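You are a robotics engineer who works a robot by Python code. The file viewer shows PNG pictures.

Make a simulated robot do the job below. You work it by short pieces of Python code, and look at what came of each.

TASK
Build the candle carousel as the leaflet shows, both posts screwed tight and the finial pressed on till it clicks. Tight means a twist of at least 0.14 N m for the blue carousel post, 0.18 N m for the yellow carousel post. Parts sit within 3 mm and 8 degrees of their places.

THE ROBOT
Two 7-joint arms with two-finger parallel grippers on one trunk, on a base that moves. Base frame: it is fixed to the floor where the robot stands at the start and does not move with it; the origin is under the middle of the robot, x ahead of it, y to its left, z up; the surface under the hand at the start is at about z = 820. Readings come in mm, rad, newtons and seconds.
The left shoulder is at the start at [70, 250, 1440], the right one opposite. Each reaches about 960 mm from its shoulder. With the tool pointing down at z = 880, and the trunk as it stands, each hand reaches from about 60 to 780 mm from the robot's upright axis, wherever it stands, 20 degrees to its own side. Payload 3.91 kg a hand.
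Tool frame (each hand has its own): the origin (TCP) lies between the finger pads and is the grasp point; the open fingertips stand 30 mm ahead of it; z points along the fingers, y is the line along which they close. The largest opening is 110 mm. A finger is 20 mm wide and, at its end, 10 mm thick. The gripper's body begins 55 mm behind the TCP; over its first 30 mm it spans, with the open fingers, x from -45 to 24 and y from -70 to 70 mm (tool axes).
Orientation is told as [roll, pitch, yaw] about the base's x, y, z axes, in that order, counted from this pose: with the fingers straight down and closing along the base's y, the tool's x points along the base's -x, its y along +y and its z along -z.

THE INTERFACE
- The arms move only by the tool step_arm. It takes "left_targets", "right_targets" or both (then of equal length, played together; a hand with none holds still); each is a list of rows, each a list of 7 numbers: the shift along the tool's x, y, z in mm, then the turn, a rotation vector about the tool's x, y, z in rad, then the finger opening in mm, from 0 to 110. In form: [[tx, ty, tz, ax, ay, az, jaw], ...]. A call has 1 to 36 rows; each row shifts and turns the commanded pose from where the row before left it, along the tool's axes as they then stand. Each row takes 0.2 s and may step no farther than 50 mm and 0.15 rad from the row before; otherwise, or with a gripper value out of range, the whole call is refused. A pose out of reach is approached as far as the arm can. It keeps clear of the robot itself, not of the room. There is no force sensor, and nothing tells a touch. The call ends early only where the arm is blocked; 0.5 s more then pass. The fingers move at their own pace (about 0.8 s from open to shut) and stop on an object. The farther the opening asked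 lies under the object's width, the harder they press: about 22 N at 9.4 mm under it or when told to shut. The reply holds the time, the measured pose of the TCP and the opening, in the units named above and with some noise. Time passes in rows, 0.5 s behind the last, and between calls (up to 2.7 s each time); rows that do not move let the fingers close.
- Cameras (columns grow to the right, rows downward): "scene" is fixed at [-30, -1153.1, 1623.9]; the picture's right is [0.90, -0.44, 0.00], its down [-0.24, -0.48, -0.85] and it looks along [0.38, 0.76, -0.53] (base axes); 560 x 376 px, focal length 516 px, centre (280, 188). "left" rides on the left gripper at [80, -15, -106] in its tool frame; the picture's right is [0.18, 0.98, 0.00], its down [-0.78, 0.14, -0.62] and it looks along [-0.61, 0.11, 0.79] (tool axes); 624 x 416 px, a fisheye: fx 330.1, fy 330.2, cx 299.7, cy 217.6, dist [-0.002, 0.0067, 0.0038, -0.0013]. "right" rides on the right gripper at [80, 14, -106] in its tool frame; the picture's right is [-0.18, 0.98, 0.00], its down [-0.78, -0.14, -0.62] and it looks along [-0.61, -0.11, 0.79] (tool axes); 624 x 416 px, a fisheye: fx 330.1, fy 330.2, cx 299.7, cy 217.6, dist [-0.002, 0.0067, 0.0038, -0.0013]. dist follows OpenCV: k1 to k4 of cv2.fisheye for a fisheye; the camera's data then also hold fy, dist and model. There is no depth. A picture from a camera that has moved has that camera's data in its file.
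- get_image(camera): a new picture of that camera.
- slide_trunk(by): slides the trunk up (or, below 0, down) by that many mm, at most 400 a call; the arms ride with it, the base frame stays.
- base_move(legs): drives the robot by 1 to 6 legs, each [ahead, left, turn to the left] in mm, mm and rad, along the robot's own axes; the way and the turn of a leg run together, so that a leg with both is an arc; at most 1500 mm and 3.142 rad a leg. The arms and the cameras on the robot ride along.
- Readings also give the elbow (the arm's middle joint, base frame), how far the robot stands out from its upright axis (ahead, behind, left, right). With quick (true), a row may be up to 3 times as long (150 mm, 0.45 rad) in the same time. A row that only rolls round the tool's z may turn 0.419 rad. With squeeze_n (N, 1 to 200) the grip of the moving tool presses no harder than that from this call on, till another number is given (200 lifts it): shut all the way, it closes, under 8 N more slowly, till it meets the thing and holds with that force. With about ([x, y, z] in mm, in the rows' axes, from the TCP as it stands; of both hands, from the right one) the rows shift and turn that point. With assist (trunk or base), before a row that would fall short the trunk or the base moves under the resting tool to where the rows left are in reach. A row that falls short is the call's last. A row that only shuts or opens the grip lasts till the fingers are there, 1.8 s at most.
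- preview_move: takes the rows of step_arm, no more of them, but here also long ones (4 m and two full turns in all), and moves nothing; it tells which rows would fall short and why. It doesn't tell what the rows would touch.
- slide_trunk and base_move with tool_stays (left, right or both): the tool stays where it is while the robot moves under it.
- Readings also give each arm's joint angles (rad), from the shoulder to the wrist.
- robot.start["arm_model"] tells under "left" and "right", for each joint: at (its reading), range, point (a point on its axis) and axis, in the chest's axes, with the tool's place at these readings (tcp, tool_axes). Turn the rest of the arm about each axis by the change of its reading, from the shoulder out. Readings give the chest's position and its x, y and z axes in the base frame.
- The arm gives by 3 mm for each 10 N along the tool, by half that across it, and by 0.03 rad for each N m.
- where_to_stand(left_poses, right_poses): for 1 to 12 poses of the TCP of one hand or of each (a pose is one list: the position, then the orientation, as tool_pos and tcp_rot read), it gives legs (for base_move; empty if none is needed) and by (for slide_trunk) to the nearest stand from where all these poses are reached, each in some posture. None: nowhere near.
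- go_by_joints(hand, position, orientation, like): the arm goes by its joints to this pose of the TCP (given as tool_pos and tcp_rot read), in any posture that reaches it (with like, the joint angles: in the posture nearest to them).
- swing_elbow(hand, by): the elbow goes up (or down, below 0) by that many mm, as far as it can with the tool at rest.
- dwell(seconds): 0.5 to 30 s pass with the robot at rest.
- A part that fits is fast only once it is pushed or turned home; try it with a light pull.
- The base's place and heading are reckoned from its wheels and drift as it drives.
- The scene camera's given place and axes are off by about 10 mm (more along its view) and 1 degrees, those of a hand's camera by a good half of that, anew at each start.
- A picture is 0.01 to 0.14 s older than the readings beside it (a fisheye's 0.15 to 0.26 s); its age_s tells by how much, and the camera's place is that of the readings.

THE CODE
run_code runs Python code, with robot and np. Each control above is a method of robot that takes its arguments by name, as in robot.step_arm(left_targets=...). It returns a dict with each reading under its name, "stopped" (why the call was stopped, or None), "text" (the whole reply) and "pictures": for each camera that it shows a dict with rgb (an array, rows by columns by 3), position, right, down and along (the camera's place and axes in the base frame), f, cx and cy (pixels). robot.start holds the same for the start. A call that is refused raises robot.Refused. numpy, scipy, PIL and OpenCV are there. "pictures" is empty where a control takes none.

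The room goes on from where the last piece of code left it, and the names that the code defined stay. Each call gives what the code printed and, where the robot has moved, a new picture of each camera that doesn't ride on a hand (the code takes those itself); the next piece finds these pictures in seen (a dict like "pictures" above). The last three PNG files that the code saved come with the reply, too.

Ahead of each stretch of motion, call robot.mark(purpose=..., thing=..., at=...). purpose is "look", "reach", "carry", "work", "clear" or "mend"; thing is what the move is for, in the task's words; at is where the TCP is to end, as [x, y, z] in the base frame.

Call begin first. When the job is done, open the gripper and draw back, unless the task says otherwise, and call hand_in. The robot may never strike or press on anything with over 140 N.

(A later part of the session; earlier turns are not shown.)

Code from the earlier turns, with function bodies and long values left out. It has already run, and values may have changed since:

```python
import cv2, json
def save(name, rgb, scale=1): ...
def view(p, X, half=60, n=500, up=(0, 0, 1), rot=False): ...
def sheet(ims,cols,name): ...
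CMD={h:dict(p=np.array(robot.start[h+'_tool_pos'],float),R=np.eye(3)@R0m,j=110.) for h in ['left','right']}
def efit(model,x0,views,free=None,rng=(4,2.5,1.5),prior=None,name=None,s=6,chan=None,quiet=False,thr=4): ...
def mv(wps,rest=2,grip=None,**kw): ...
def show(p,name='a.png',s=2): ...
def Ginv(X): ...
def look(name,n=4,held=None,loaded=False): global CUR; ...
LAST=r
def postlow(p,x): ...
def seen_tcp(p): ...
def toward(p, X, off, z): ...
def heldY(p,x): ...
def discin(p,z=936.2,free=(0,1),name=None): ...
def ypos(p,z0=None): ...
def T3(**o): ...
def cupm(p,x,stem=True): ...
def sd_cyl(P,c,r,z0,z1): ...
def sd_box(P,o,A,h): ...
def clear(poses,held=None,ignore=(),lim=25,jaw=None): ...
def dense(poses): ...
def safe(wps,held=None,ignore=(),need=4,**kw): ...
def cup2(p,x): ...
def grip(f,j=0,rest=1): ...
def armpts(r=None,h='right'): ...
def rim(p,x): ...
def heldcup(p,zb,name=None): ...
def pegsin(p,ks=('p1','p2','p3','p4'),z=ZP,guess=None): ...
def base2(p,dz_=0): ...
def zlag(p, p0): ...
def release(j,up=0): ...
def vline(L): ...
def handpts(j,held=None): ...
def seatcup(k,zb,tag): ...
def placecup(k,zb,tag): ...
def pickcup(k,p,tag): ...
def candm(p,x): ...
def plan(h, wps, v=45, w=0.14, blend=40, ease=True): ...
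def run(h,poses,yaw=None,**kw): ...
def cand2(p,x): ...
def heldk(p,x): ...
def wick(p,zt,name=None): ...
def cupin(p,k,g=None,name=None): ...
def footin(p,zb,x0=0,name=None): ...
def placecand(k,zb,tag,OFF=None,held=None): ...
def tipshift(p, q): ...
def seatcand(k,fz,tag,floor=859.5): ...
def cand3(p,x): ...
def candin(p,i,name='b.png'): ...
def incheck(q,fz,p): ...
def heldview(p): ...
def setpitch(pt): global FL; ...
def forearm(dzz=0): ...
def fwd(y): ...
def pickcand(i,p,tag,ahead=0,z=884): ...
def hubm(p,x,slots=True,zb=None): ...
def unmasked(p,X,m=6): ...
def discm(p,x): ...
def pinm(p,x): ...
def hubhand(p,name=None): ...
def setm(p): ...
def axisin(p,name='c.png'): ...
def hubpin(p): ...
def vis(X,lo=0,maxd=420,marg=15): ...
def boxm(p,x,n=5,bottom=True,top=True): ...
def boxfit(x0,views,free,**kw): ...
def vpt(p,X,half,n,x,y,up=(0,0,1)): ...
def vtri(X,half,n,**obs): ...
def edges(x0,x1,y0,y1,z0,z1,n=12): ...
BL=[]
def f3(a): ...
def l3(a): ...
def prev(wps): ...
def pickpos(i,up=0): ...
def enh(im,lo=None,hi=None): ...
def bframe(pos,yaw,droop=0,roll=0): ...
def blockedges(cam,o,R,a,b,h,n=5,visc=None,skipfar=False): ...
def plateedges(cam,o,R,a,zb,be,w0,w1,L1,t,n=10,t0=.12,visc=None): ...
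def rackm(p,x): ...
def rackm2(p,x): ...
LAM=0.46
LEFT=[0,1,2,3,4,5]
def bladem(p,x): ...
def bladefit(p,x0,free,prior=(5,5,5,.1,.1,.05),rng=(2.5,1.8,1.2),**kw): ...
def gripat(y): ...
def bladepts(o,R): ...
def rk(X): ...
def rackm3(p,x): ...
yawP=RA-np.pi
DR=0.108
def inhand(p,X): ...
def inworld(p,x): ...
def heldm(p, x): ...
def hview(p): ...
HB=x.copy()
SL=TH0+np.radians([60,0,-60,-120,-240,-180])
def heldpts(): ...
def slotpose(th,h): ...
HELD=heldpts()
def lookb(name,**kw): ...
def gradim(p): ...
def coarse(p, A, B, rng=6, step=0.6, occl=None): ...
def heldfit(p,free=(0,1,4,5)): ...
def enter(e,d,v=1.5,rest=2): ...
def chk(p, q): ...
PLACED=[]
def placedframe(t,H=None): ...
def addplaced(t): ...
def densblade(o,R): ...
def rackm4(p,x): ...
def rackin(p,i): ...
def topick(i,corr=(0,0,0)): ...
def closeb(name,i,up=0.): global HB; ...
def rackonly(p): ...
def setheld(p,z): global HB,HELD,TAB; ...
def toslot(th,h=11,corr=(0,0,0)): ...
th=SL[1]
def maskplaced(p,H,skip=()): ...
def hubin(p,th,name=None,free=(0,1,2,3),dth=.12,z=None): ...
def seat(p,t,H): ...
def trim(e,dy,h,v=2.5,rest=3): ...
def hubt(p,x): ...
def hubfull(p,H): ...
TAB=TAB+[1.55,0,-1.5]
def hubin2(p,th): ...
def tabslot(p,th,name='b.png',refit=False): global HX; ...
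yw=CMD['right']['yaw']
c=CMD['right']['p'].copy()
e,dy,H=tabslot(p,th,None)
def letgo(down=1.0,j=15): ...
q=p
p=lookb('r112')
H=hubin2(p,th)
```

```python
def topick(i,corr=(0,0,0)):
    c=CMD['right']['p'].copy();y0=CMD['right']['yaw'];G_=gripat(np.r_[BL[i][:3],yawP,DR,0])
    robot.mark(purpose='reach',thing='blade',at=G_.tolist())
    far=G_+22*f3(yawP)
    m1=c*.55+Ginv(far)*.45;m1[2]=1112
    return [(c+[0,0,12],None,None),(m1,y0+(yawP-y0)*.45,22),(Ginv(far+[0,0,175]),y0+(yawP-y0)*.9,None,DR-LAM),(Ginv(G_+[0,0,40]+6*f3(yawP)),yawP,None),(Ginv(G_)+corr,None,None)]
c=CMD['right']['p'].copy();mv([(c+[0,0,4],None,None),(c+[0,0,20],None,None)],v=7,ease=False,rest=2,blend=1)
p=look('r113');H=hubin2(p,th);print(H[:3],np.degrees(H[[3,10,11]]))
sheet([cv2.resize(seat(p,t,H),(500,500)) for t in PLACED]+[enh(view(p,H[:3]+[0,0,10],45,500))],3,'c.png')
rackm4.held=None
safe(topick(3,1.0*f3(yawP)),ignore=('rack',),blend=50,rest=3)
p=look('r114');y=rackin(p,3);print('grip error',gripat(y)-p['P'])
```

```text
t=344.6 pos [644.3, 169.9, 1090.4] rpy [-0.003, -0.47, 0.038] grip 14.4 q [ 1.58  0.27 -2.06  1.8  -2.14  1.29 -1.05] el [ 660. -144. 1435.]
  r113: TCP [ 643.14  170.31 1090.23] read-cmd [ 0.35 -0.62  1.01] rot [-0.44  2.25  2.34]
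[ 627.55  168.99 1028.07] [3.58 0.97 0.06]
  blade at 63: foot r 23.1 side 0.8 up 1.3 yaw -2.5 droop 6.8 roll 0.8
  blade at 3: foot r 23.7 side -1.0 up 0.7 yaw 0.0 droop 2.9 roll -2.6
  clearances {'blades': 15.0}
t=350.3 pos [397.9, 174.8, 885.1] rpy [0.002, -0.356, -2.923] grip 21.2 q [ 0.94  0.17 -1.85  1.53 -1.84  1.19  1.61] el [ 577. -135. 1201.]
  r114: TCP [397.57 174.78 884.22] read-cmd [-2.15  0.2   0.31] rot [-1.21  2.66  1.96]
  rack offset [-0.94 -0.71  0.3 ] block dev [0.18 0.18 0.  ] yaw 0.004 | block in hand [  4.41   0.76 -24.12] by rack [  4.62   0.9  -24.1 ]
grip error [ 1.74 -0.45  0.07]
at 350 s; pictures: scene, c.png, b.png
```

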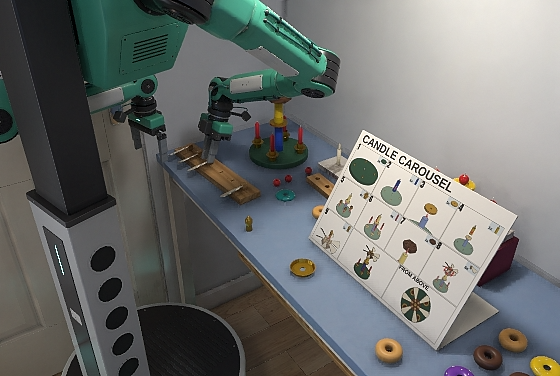

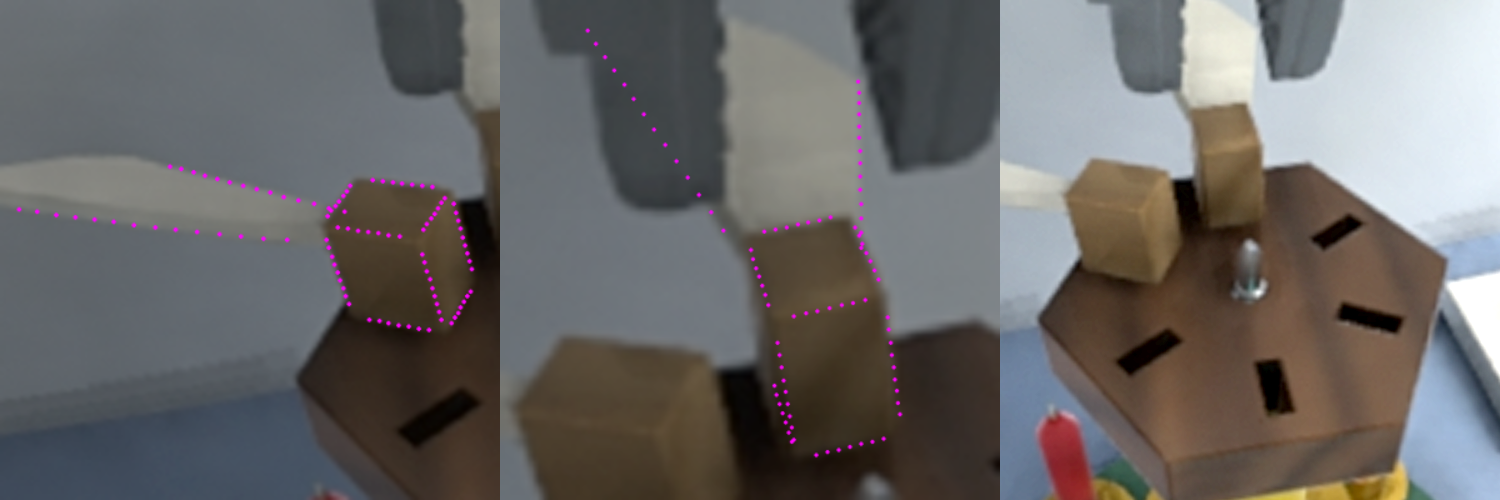

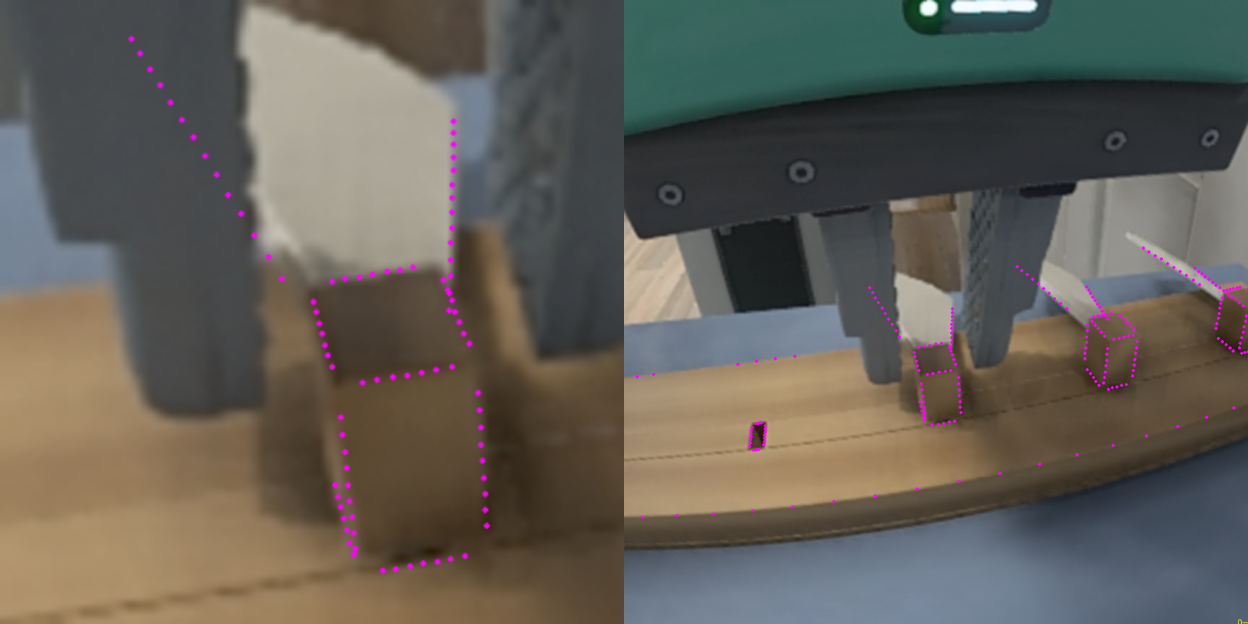

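```python
def picktrim(p,y,name,i,g=.75):
    e=gripat(y)-p['P']+0.3*f3(yawP)
    mv([(CMD['right']['p']+e*g,None,17)],v=3,ease=False,rest=3)
    p=look(name);y=rackin(p,i);print('grip error',gripat(y)-p['P']);return p,y
p,y=picktrim(p,y,'r115',3)
```

```text
t=351.2 pos [401.4, 174.5, 884.0] rpy [0.002, -0.359, -2.924] grip 17.7 q [ 0.94  0.18 -1.84  1.53 -1.83  1.19  1.6 ] el [ 581. -136. 1200.]
  r115: TCP [399.99 174.77 884.17] read-cmd [-0.28  0.72  0.16] rot [-0.9   4.66  1.09]
  rack offset [-0.73 -0.21 -0.4 ] block dev [ 0.14 -0.    0.  ] yaw 0.033 | block in hand [  6.55  -0.03 -24.54] by rack [  6.68  -0.06 -24.53]
grip error [-0.53 -0.02 -0.57]
at 351 s; pictures: scene, b.png
```

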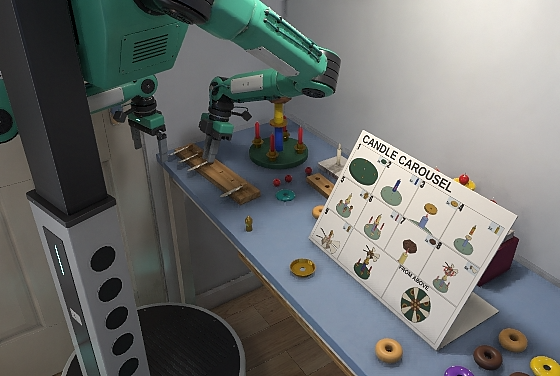

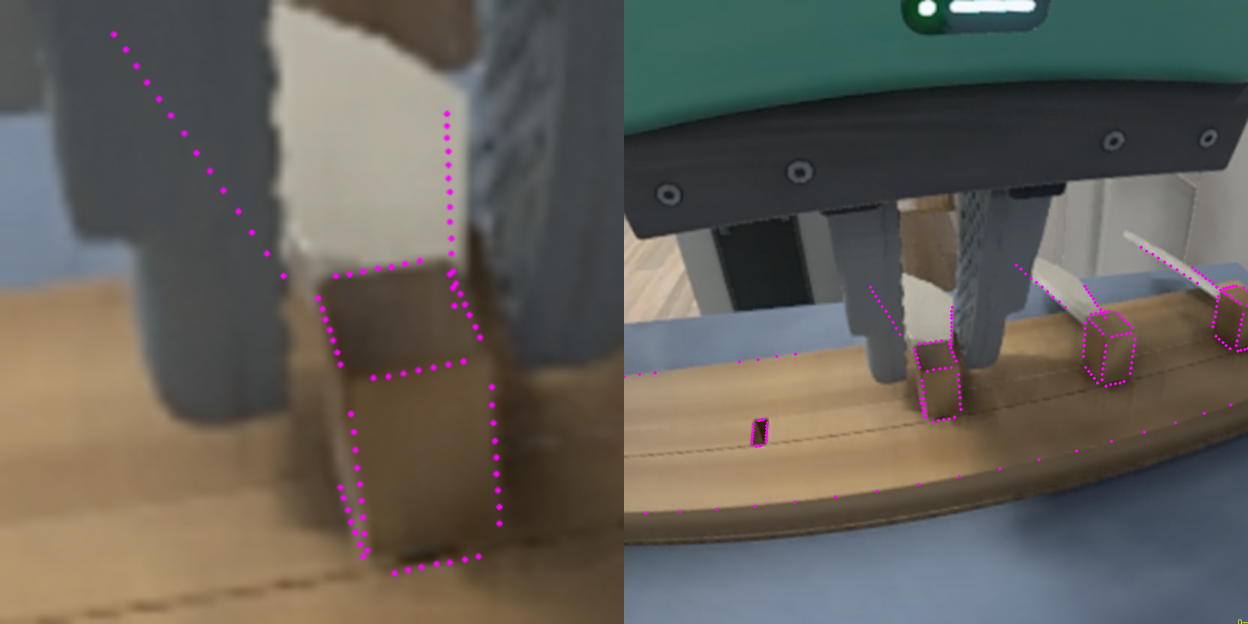

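```python
def closeb(name,i,nudge=(0,0,0),z=-24.2):
    global HB
    c=CMD['right'];pp=c['p']+nudge;run('right',[(pp,c['R'],0)]*3,squeeze_n=8)
    LEFT.remove(i);rackm4.held=i
    p=look(name);o=inhand(p,BL[i][:3]+rackonly(p));print('  by rack',o)
    HB=HB.copy();HB[:3]=[o[0]+.35+(z-o[2])*-1.05,0,z];HB[3:6]=0
    heldm.tab=False;heldfit.pd=.02;x=heldfit(p,(0,1,4,5));heldfit.pd=.002;heldm.tab=True;print('  held',np.round(x[:6],3).tolist())
    sheet([cv2.resize(efit.ims[0],(600,600)),enh(view(p,inworld(p,[7,0,-30]),32,600))],2,'c.png')
    assert 10.8<LAST['right_grip_width']<12.3 and abs(x[4])<.05 and abs(x[5])<.04
    setheld(p,z);return p
p=closeb('r116',3,0.3*f3(yawP)+[0,0,-.1],-24.3)
th=SL[2];wps=toslot(th,h=11)
safe(wps,held=HELD,ignore=('rack',),blend=60,rest=3)
p=lookb('r117');e,dy,H=tabslot(p,th,refit=True);show(p,'a.png')
```

```text
t=353.0 pos [401.3, 174.1, 883.7] rpy [0.008, -0.356, -2.925] grip 11.3 q [ 0.94  0.18 -1.85  1.53 -1.84  1.19  1.61] el [ 581. -136. 1200.]
  r116: TCP [400.34 174.1  883.93] read-cmd [ 0.62 -0.12 -0.03] rot [-4.22  1.22  2.93]
  by rack [  6.59  -0.38 -24.27]
  held [7.438, -0.026, -24.3, 0.0, 0.001, -0.024]
  held [  7.46  -0.33 -24.3 ] tab [  8.66  -0.18 -57.16]
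t=354.1 pos [398.8, 172.1, 901.7] rpy [0.009, -0.352, -2.926] grip 11.3 q [ 0.96  0.19 -1.84  1.58 -1.83  1.21  1.64] el [ 584. -137. 1208.]
  clearances {'pin': 14.0, 'lefthand': 10.8, 'hub': 9.9, 'blades': 7.2}
t=358.9 pos [633.5, 154.9, 1095.2] rpy [-0.006, -0.477, -0.999] grip 11.3 q [ 1.5   0.18 -1.94  1.57 -1.79  1.65 -0.3 ] el [ 651. -108. 1405.]
  r117: TCP [ 633.7   155.52 1095.03] read-cmd [-0.93 -0.6  -0.18] rot [-4.9   1.49 -3.6 ]
  hub [ 625.79  168.68 1028.37] -56.1 tip fwd 0.1 right 0.8 held [7.269, -0.166, -24.3, 0.0, 0.019, -0.011] | err fwd -1.12 left 1.63 height 9.66 yaw 0.022 tilt [-0.003, -0.017]
at 359 s; pictures: scene, c.png, b.png, a.png
```

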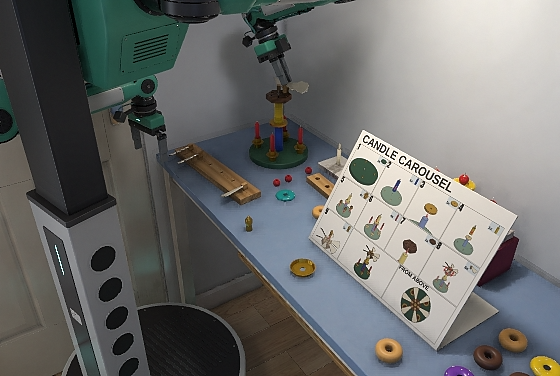

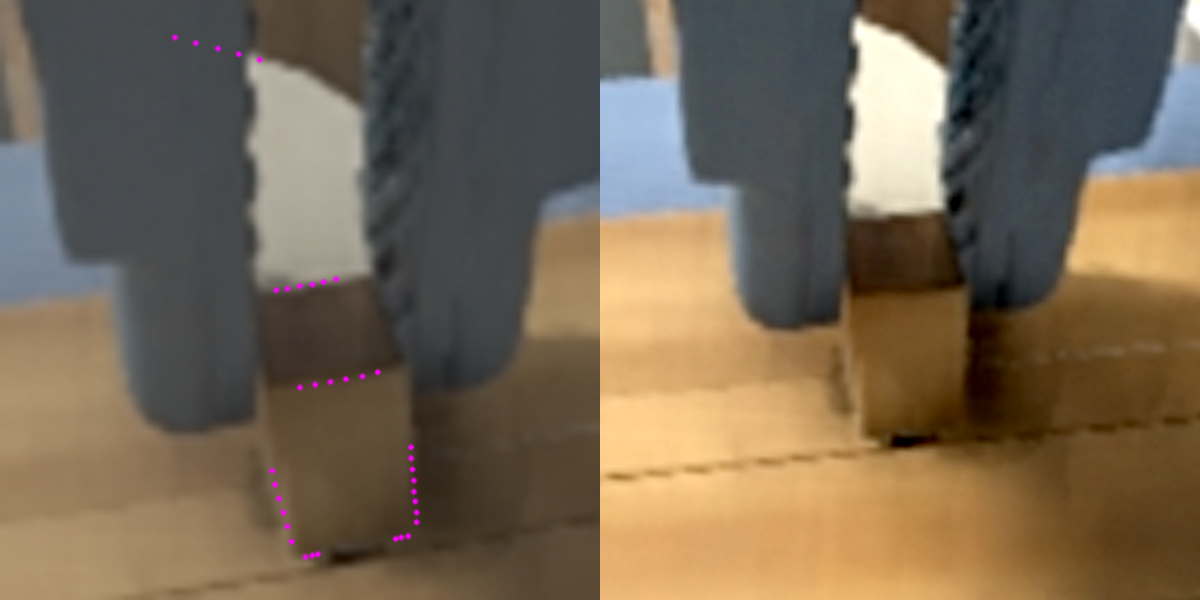

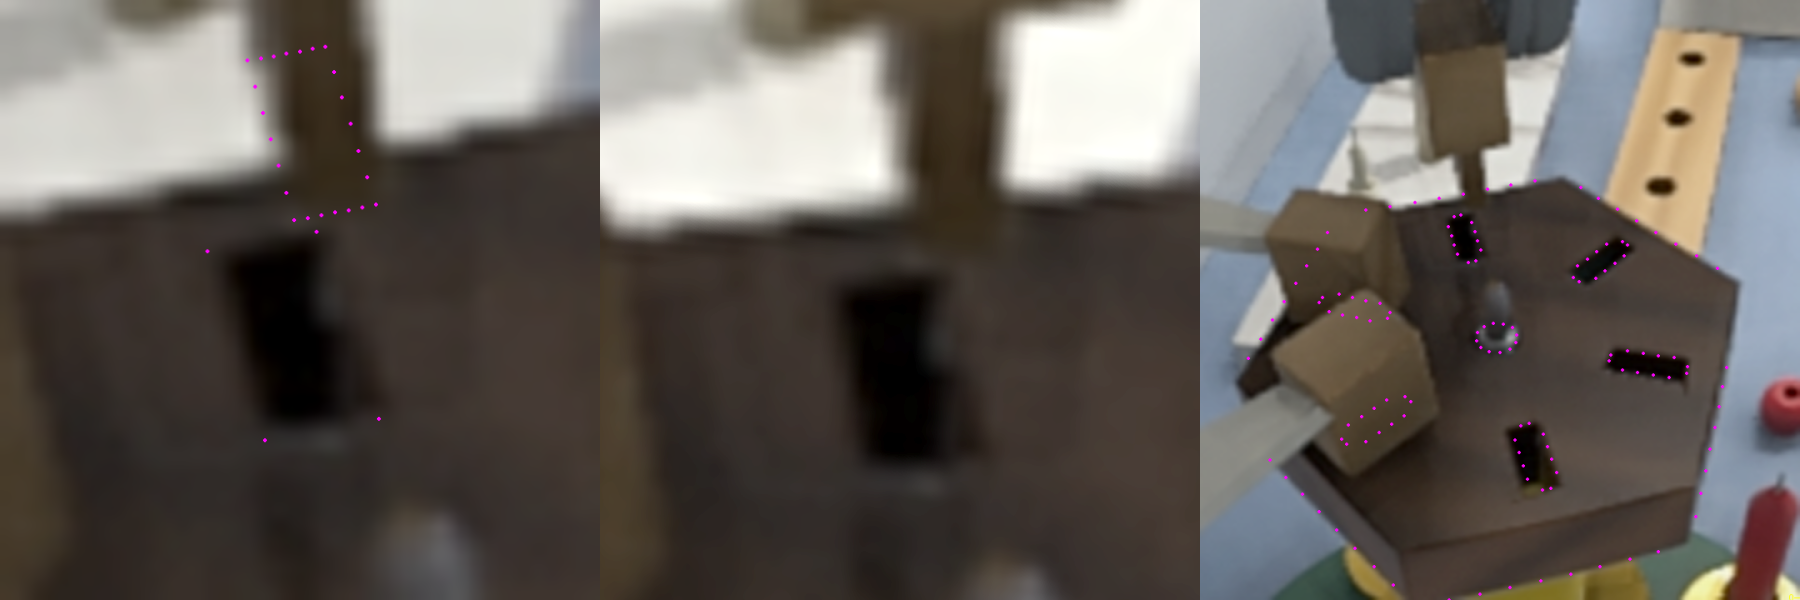

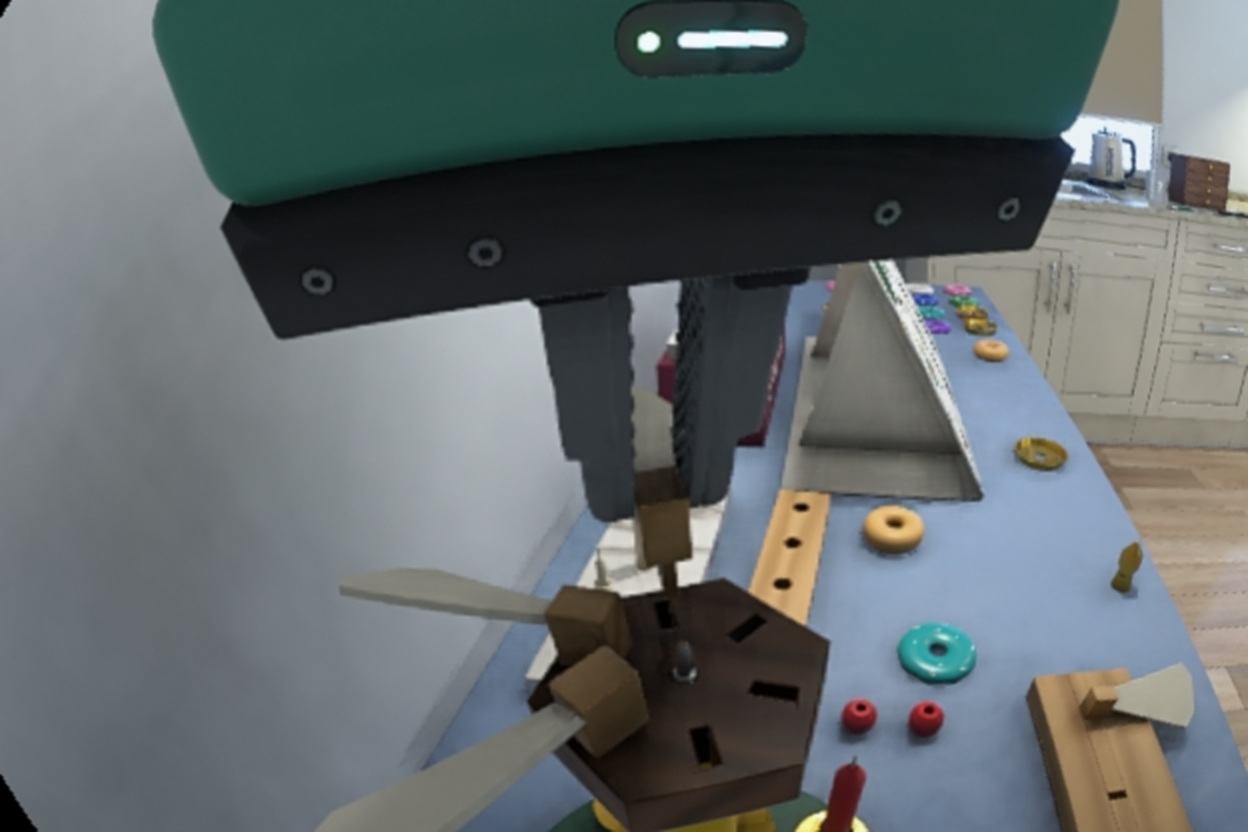

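```python
trim(e*[.8,.8,1],dy,2.0)
p=lookb('r118');e,dy,H=tabslot(p,th)
```

```text
t=360.4 pos [633.8, 157.0, 1087.6] rpy [0.001, -0.47, -0.982] grip 11.3 q [ 1.49  0.18 -1.95  1.57 -1.81  1.63 -0.31] el [ 649. -109. 1402.]
  r118: TCP [ 633.49  156.71 1087.74] read-cmd [-1.81 -0.81  0.34] rot [ 3.14  0.05 -4.69]
  hub [ 626.12  168.53 1029.4 ] -56.3 tip fwd -0.2 right 1.5 held [7.269, -0.166, -24.3, 0.0, 0.019, -0.011] | err fwd 0.57 left 0.83 height 1.20 yaw -0.001 tilt [-0.008, -0.012]
at 360 s; pictures: scene, b.png
```

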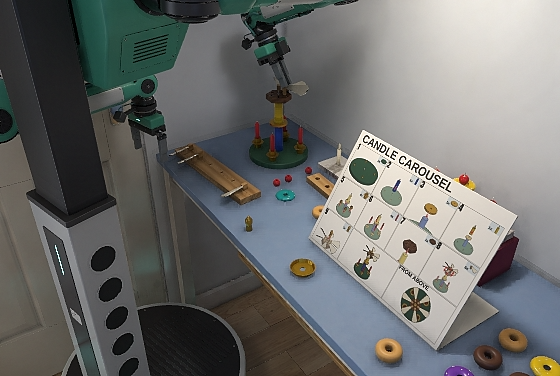

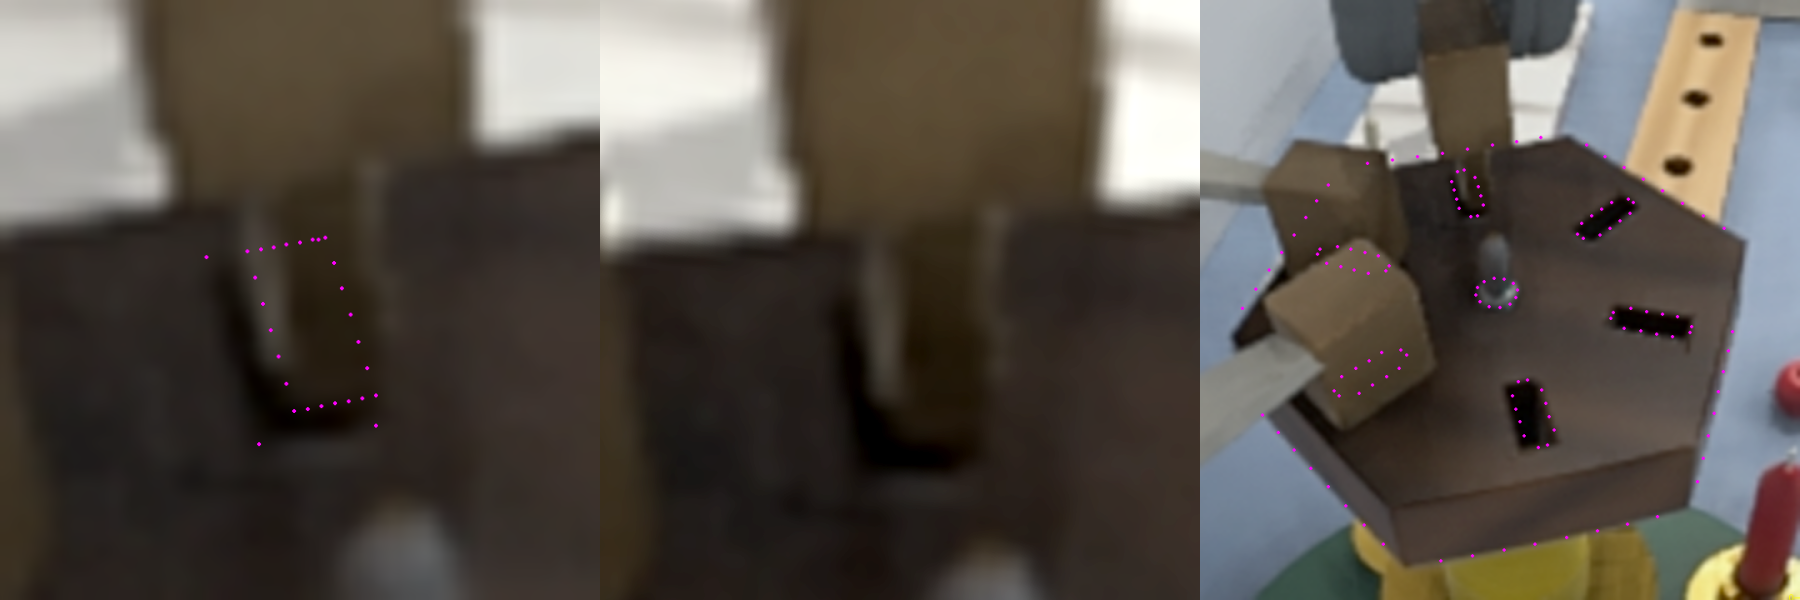

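```python
c=CMD['right']['p'].copy()
mv([(c+0.65*f3(th)+0.75*l3(th)+[0,0,-.8],None,None)],v=2,ease=False,rest=3)
p=lookb('r119');e,dy,H=tabslot(p,th)
```

```text
t=361.3 pos [635.8, 154.7, 1086.2] rpy [0.001, -0.47, -0.982] grip 11.3 q [ 1.49  0.19 -1.95  1.57 -1.81  1.62 -0.31] el [ 648. -109. 1400.]
  r119: TCP [ 635.63  155.72 1086.62] read-cmd [-0.18 -2.01 -0.11] rot [ 3.56 -0.68 -4.98]
  hub [ 626.81  168.52 1029.02] -56.3 tip fwd -0.2 right 1.4 held [7.269, -0.166, -24.3, 0.0, 0.019, -0.011] | err fwd -1.06 left 0.10 height 0.44 yaw -0.002 tilt [-0.008, -0.011]
at 361 s; pictures: scene, b.png
```

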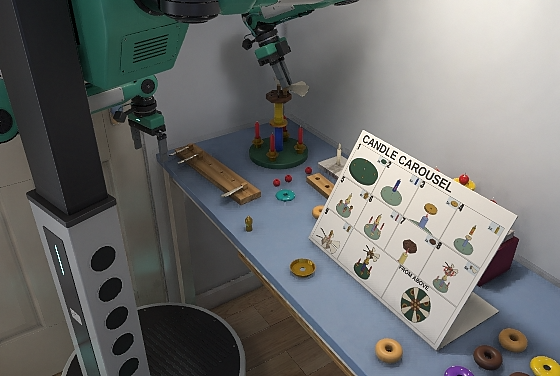

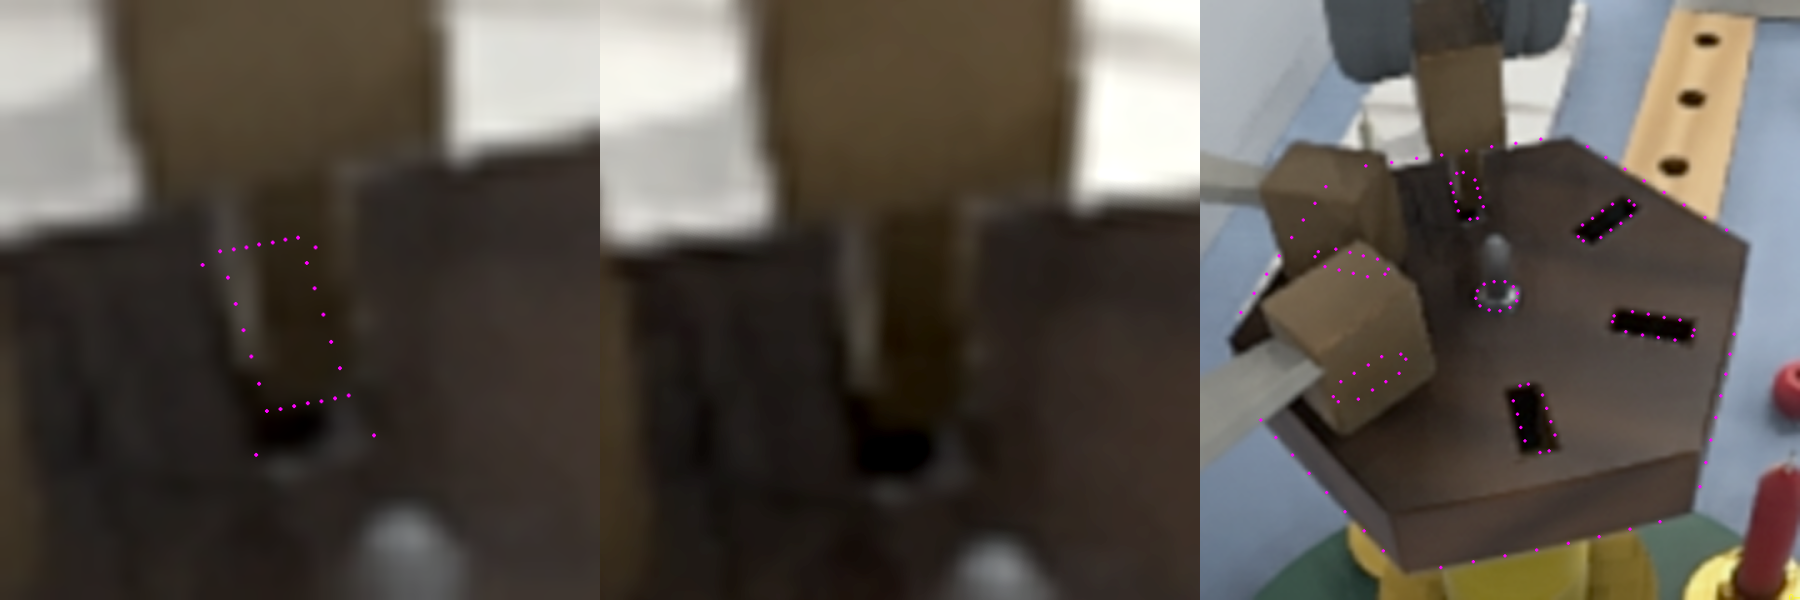

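```python
c=CMD['right']['p'].copy()
mv([(c-0.5*f3(th),None,None),(c-0.5*f3(th)+[0,0,-2.2],None,None)],v=.8,ease=False,rest=2,blend=.05)
p=lookb('r120');e,dy,H=tabslot(p,th)
```

```text
t=362.7 pos [636.2, 157.4, 1084.4] rpy [0.001, -0.47, -0.98] grip 11.3 q [ 1.49  0.18 -1.95  1.57 -1.81  1.62 -0.31] el [ 650. -108. 1397.]
  r120: TCP [ 635.38  157.42 1084.2 ] read-cmd [-0.16 -0.2  -0.41] rot [ 3.21 -0.04 -3.18]
  hub [ 626.34  168.69 1028.33] -56.4 tip fwd 0.2 right 1.6 held [7.269, -0.166, -24.3, 0.0, 0.019, -0.011] | err fwd 0.10 left -0.95 height -1.12 yaw -0.006 tilt [-0.008, -0.012]
at 363 s; pictures: scene, b.png
```

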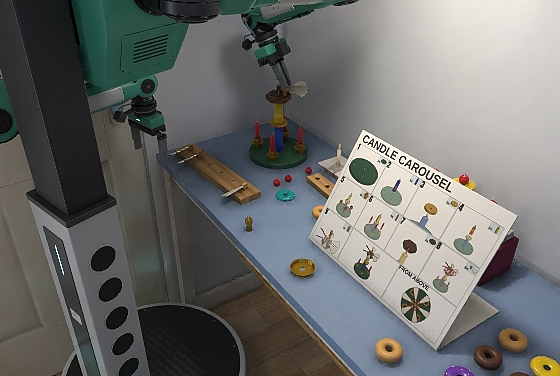

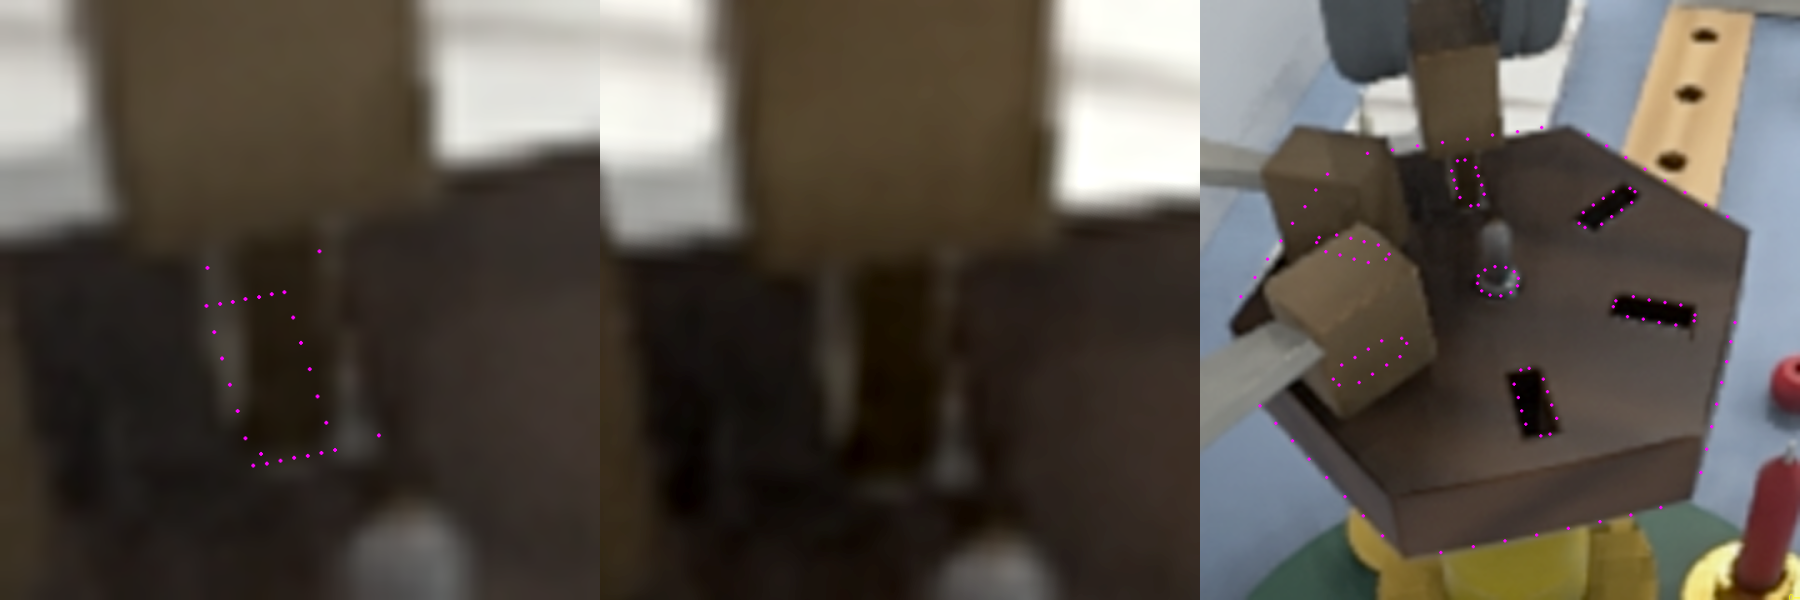

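```python
c=CMD['right']['p'].copy();s=-0.5*l3(th)
mv([(c+s+[0,0,-.3],None,None),(c+s+[0,0,-4.5],None,None)],v=1.3,ease=False,rest=2,blend=.05)
p=lookb('r121');e,dy,H=tabslot(p,th)
```

```text
t=364.0 pos [633.5, 155.6, 1080.3] rpy [0.001, -0.473, -0.984] grip 11.3 q [ 1.48  0.18 -1.96  1.56 -1.82  1.62 -0.31] el [ 650. -107. 1398.]
  r121: TCP [ 633.82  156.43 1079.7 ] read-cmd [-1.75 -1.21 -0.41] rot [ 1.64 -2.03 -6.39]
  hub [ 626.29  168.5  1027.83] -57.5 tip fwd 0.2 right -0.4 held [7.269, -0.166, -24.3, 0.0, 0.019, -0.011] | err fwd 0.13 left 0.30 height -5.10 yaw -0.022 tilt [-0.006, -0.011]
at 364 s; pictures: scene, b.png
```

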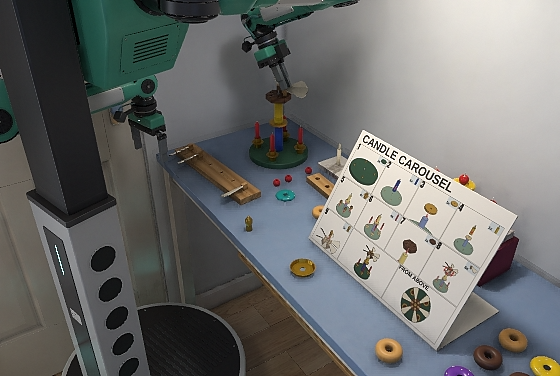

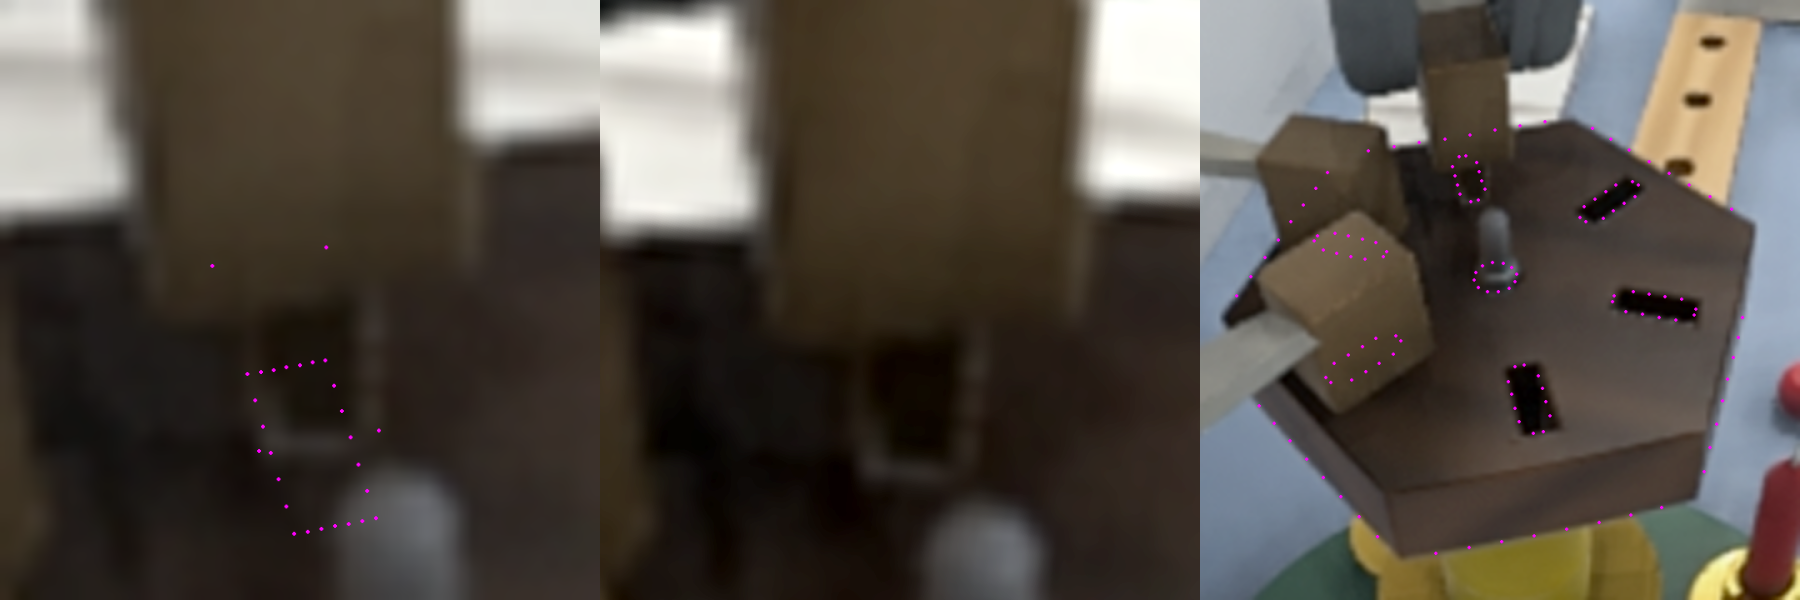

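```python
c=CMD['right']['p'].copy();yw=CMD['right']['yaw']
mv([(c+.3*f3(th)+.2*l3(th)+[0,0,-7.8],yw-.012,None)],v=2,ease=False,rest=2);q=p
p=lookb('r122');e,dy,H=tabslot(p,th,None)
sheet([enh(view(v,inworld(v,[4,0,-32]),38,800)) for v in(q,p)],2,'c.png')
```

```text
t=365.5 pos [634.3, 157.1, 1071.9] rpy [-0.001, -0.475, -0.99] grip 11.3 q [ 1.47  0.17 -1.96  1.55 -1.82  1.61 -0.3 ] el [ 647. -104. 1393.]
  r122: TCP [ 634.56  156.73 1072.27] read-cmd [-1.17 -0.55  0.1 ] rot [-0.38 -0.69 -1.8 ]
  hub [ 625.98  169.07 1029.4 ] -56.1 tip fwd -0.4 right 2.2 held [7.269, -0.166, -24.3, 0.0, 0.019, -0.011] | err fwd -0.69 left 0.34 height -14.35 yaw 0.012 tilt [-0.005, -0.013]
at 366 s; pictures: scene, c.png
```

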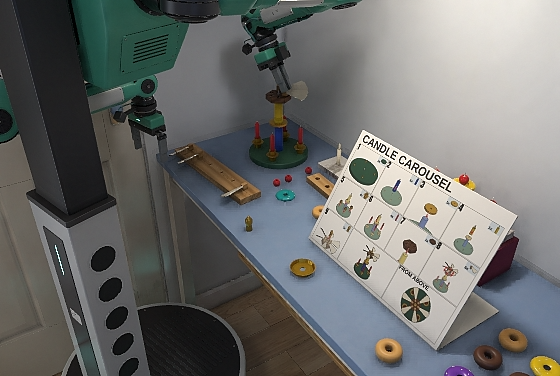

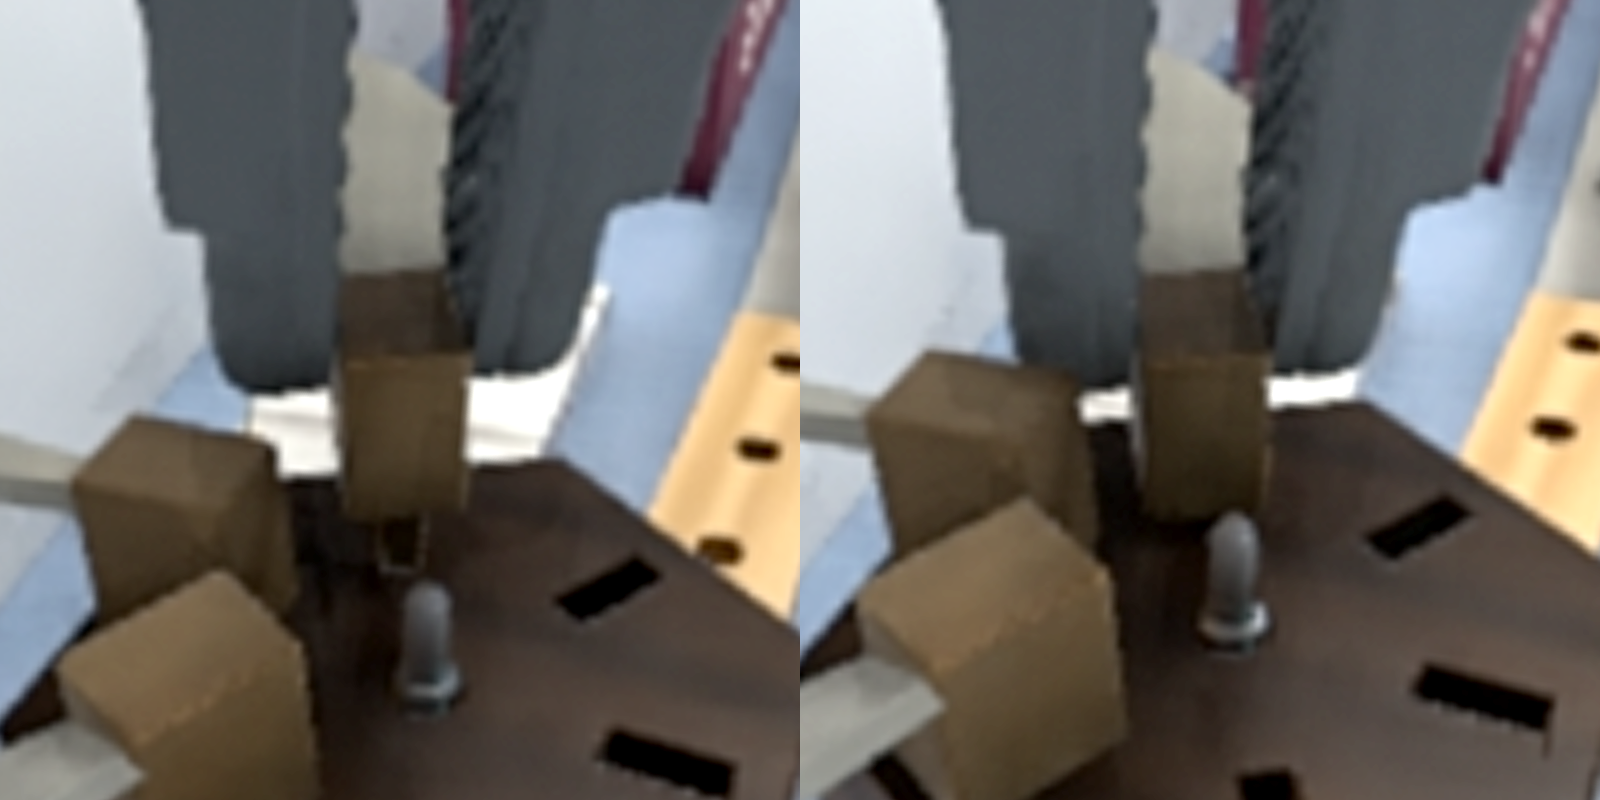

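```python
def letgo(name,j=15):
    global p,H
    c=CMD['right'];pp=c['p'].copy();R=c['R']
    robot.mark(purpose='clear',thing='blade',at=slotpose(th,8).tolist())
    run('right',[(pp+[0,0,.7]+.3*f3(th),R,j),(pp+[0,0,1.]+.3*f3(th),R,j)],squeeze_n=200)
    mv([(pp+[0,0,5]+.5*f3(th),None,None),(pp+[0,0,21],None,None)],v=7,ease=False,rest=2,blend=1)
    addplaced(th);rackm4.held=None
    p=look(name);H=hubin2(p,th);print(H[:3],np.degrees(H[[3,10,11]]))
    ims=[cv2.resize(seat(p,t,H),(400,400)) for t in PLACED];show(p,'a.png');sheet(ims,3,'c.png')
letgo('r123')
```

```text
t=366.1 pos [634.9, 155.9, 1073.4] rpy [-0.003, -0.475, -0.99] grip 14.6 q [ 1.47  0.18 -1.96  1.55 -1.82  1.61 -0.31] el [ 650. -107. 1394.]
t=367.3 pos [636.7, 156.6, 1092.7] rpy [-0.003, -0.475, -0.99] grip 14.6 q [ 1.5   0.18 -1.94  1.57 -1.8   1.64 -0.31] el [ 650. -109. 1405.]
  r123: TCP [ 635.66  156.73 1092.88] read-cmd [ 0.35 -0.62 -0.44] rot [-2.04 -0.55 -1.37]
[ 626.91  167.8  1028.38] [-56.33   1.25   0.87]
  blade at 63: foot r 25.0 side 2.0 up 3.4 yaw 0.2 droop 3.9 roll 2.0
  blade at 3: foot r 22.9 side 1.1 up 1.3 yaw -0.8 droop 5.8 roll 1.0
  blade at -57: foot r 22.5 side 0.8 up 0.9 yaw -0.8 droop 5.4 roll 1.5
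at 367 s; pictures: scene, a.png, c.png
```

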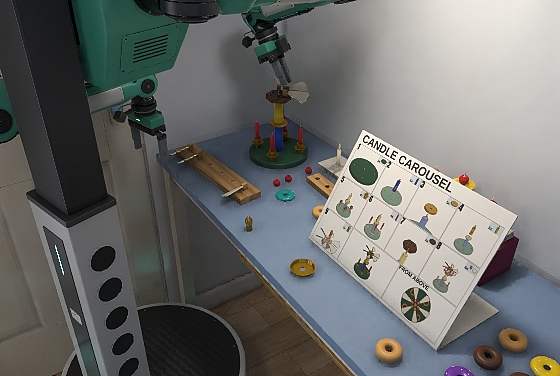

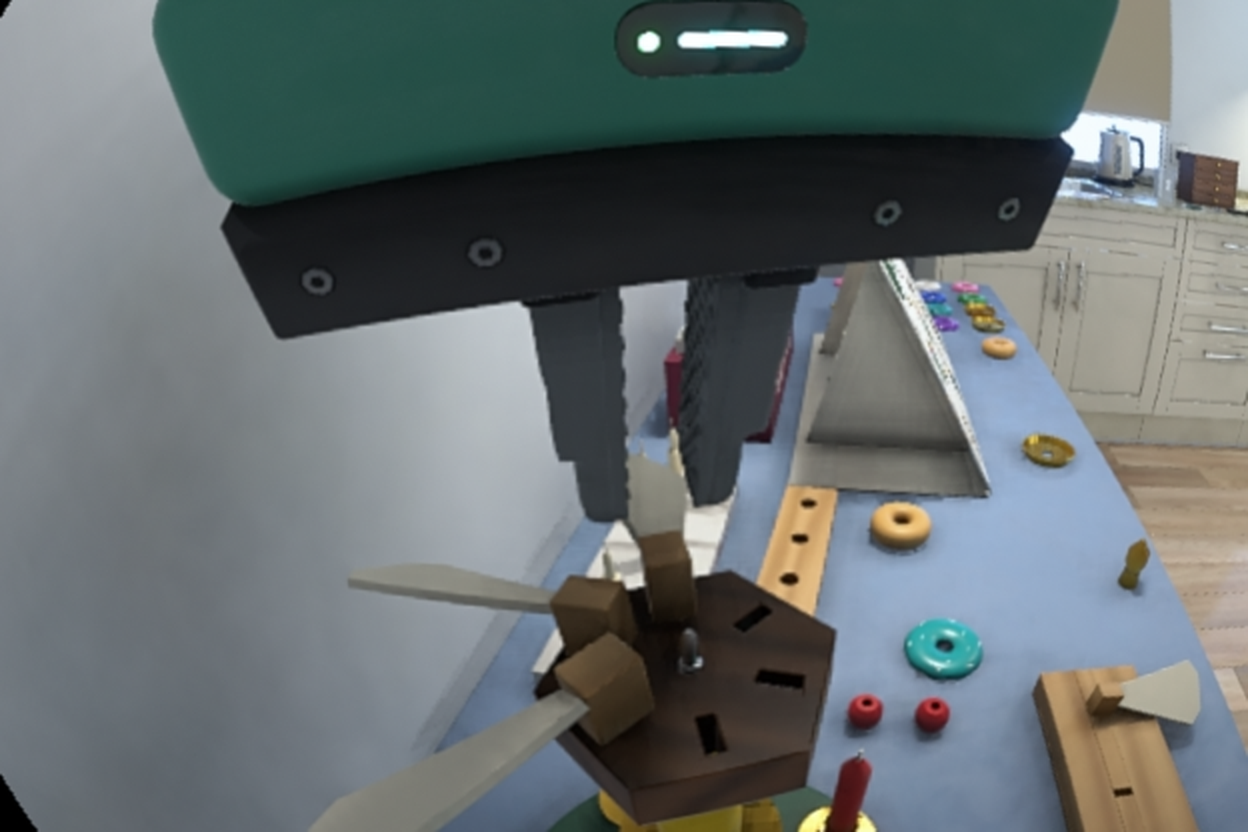

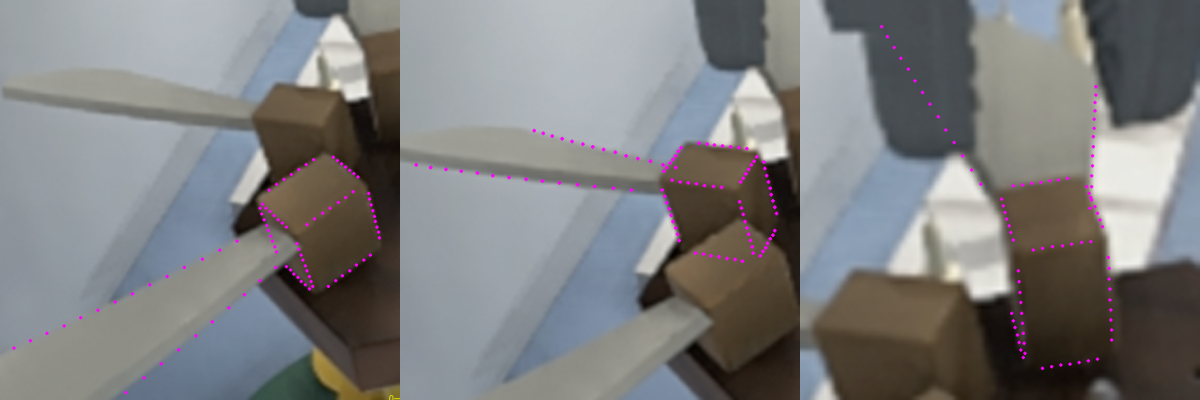

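```python
safe(topick(0,0.6*f3(yawP)),ignore=('rack',),blend=50,rest=3)
p=look('r124');y=rackin(p,0);print('grip error',gripat(y)-p['P'])
```

```text
clearances {'blades': 18.7}
t=371.8 pos [437.0, -1.7, 882.0] rpy [-0.001, -0.356, -2.921] grip 21.7 q [ 0.97  0.59 -1.94  1.84 -1.93  1.09  1.53] el [ 603. -298. 1238.]
  r124: TCP [437.31  -1.15 882.6 ] read-cmd [-1.29 -0.72 -1.97] rot [2.53 3.35 3.5 ]
  rack offset [-0.55 -1.67 -1.05] block dev [-0.2  -0.19  0.  ] yaw 0.002 | block in hand [  5.51   1.36 -23.72] by rack [  5.27   1.22 -23.74]
grip error [ 0.75 -1.21  0.35]
at 372 s; pictures: scene, b.png
```

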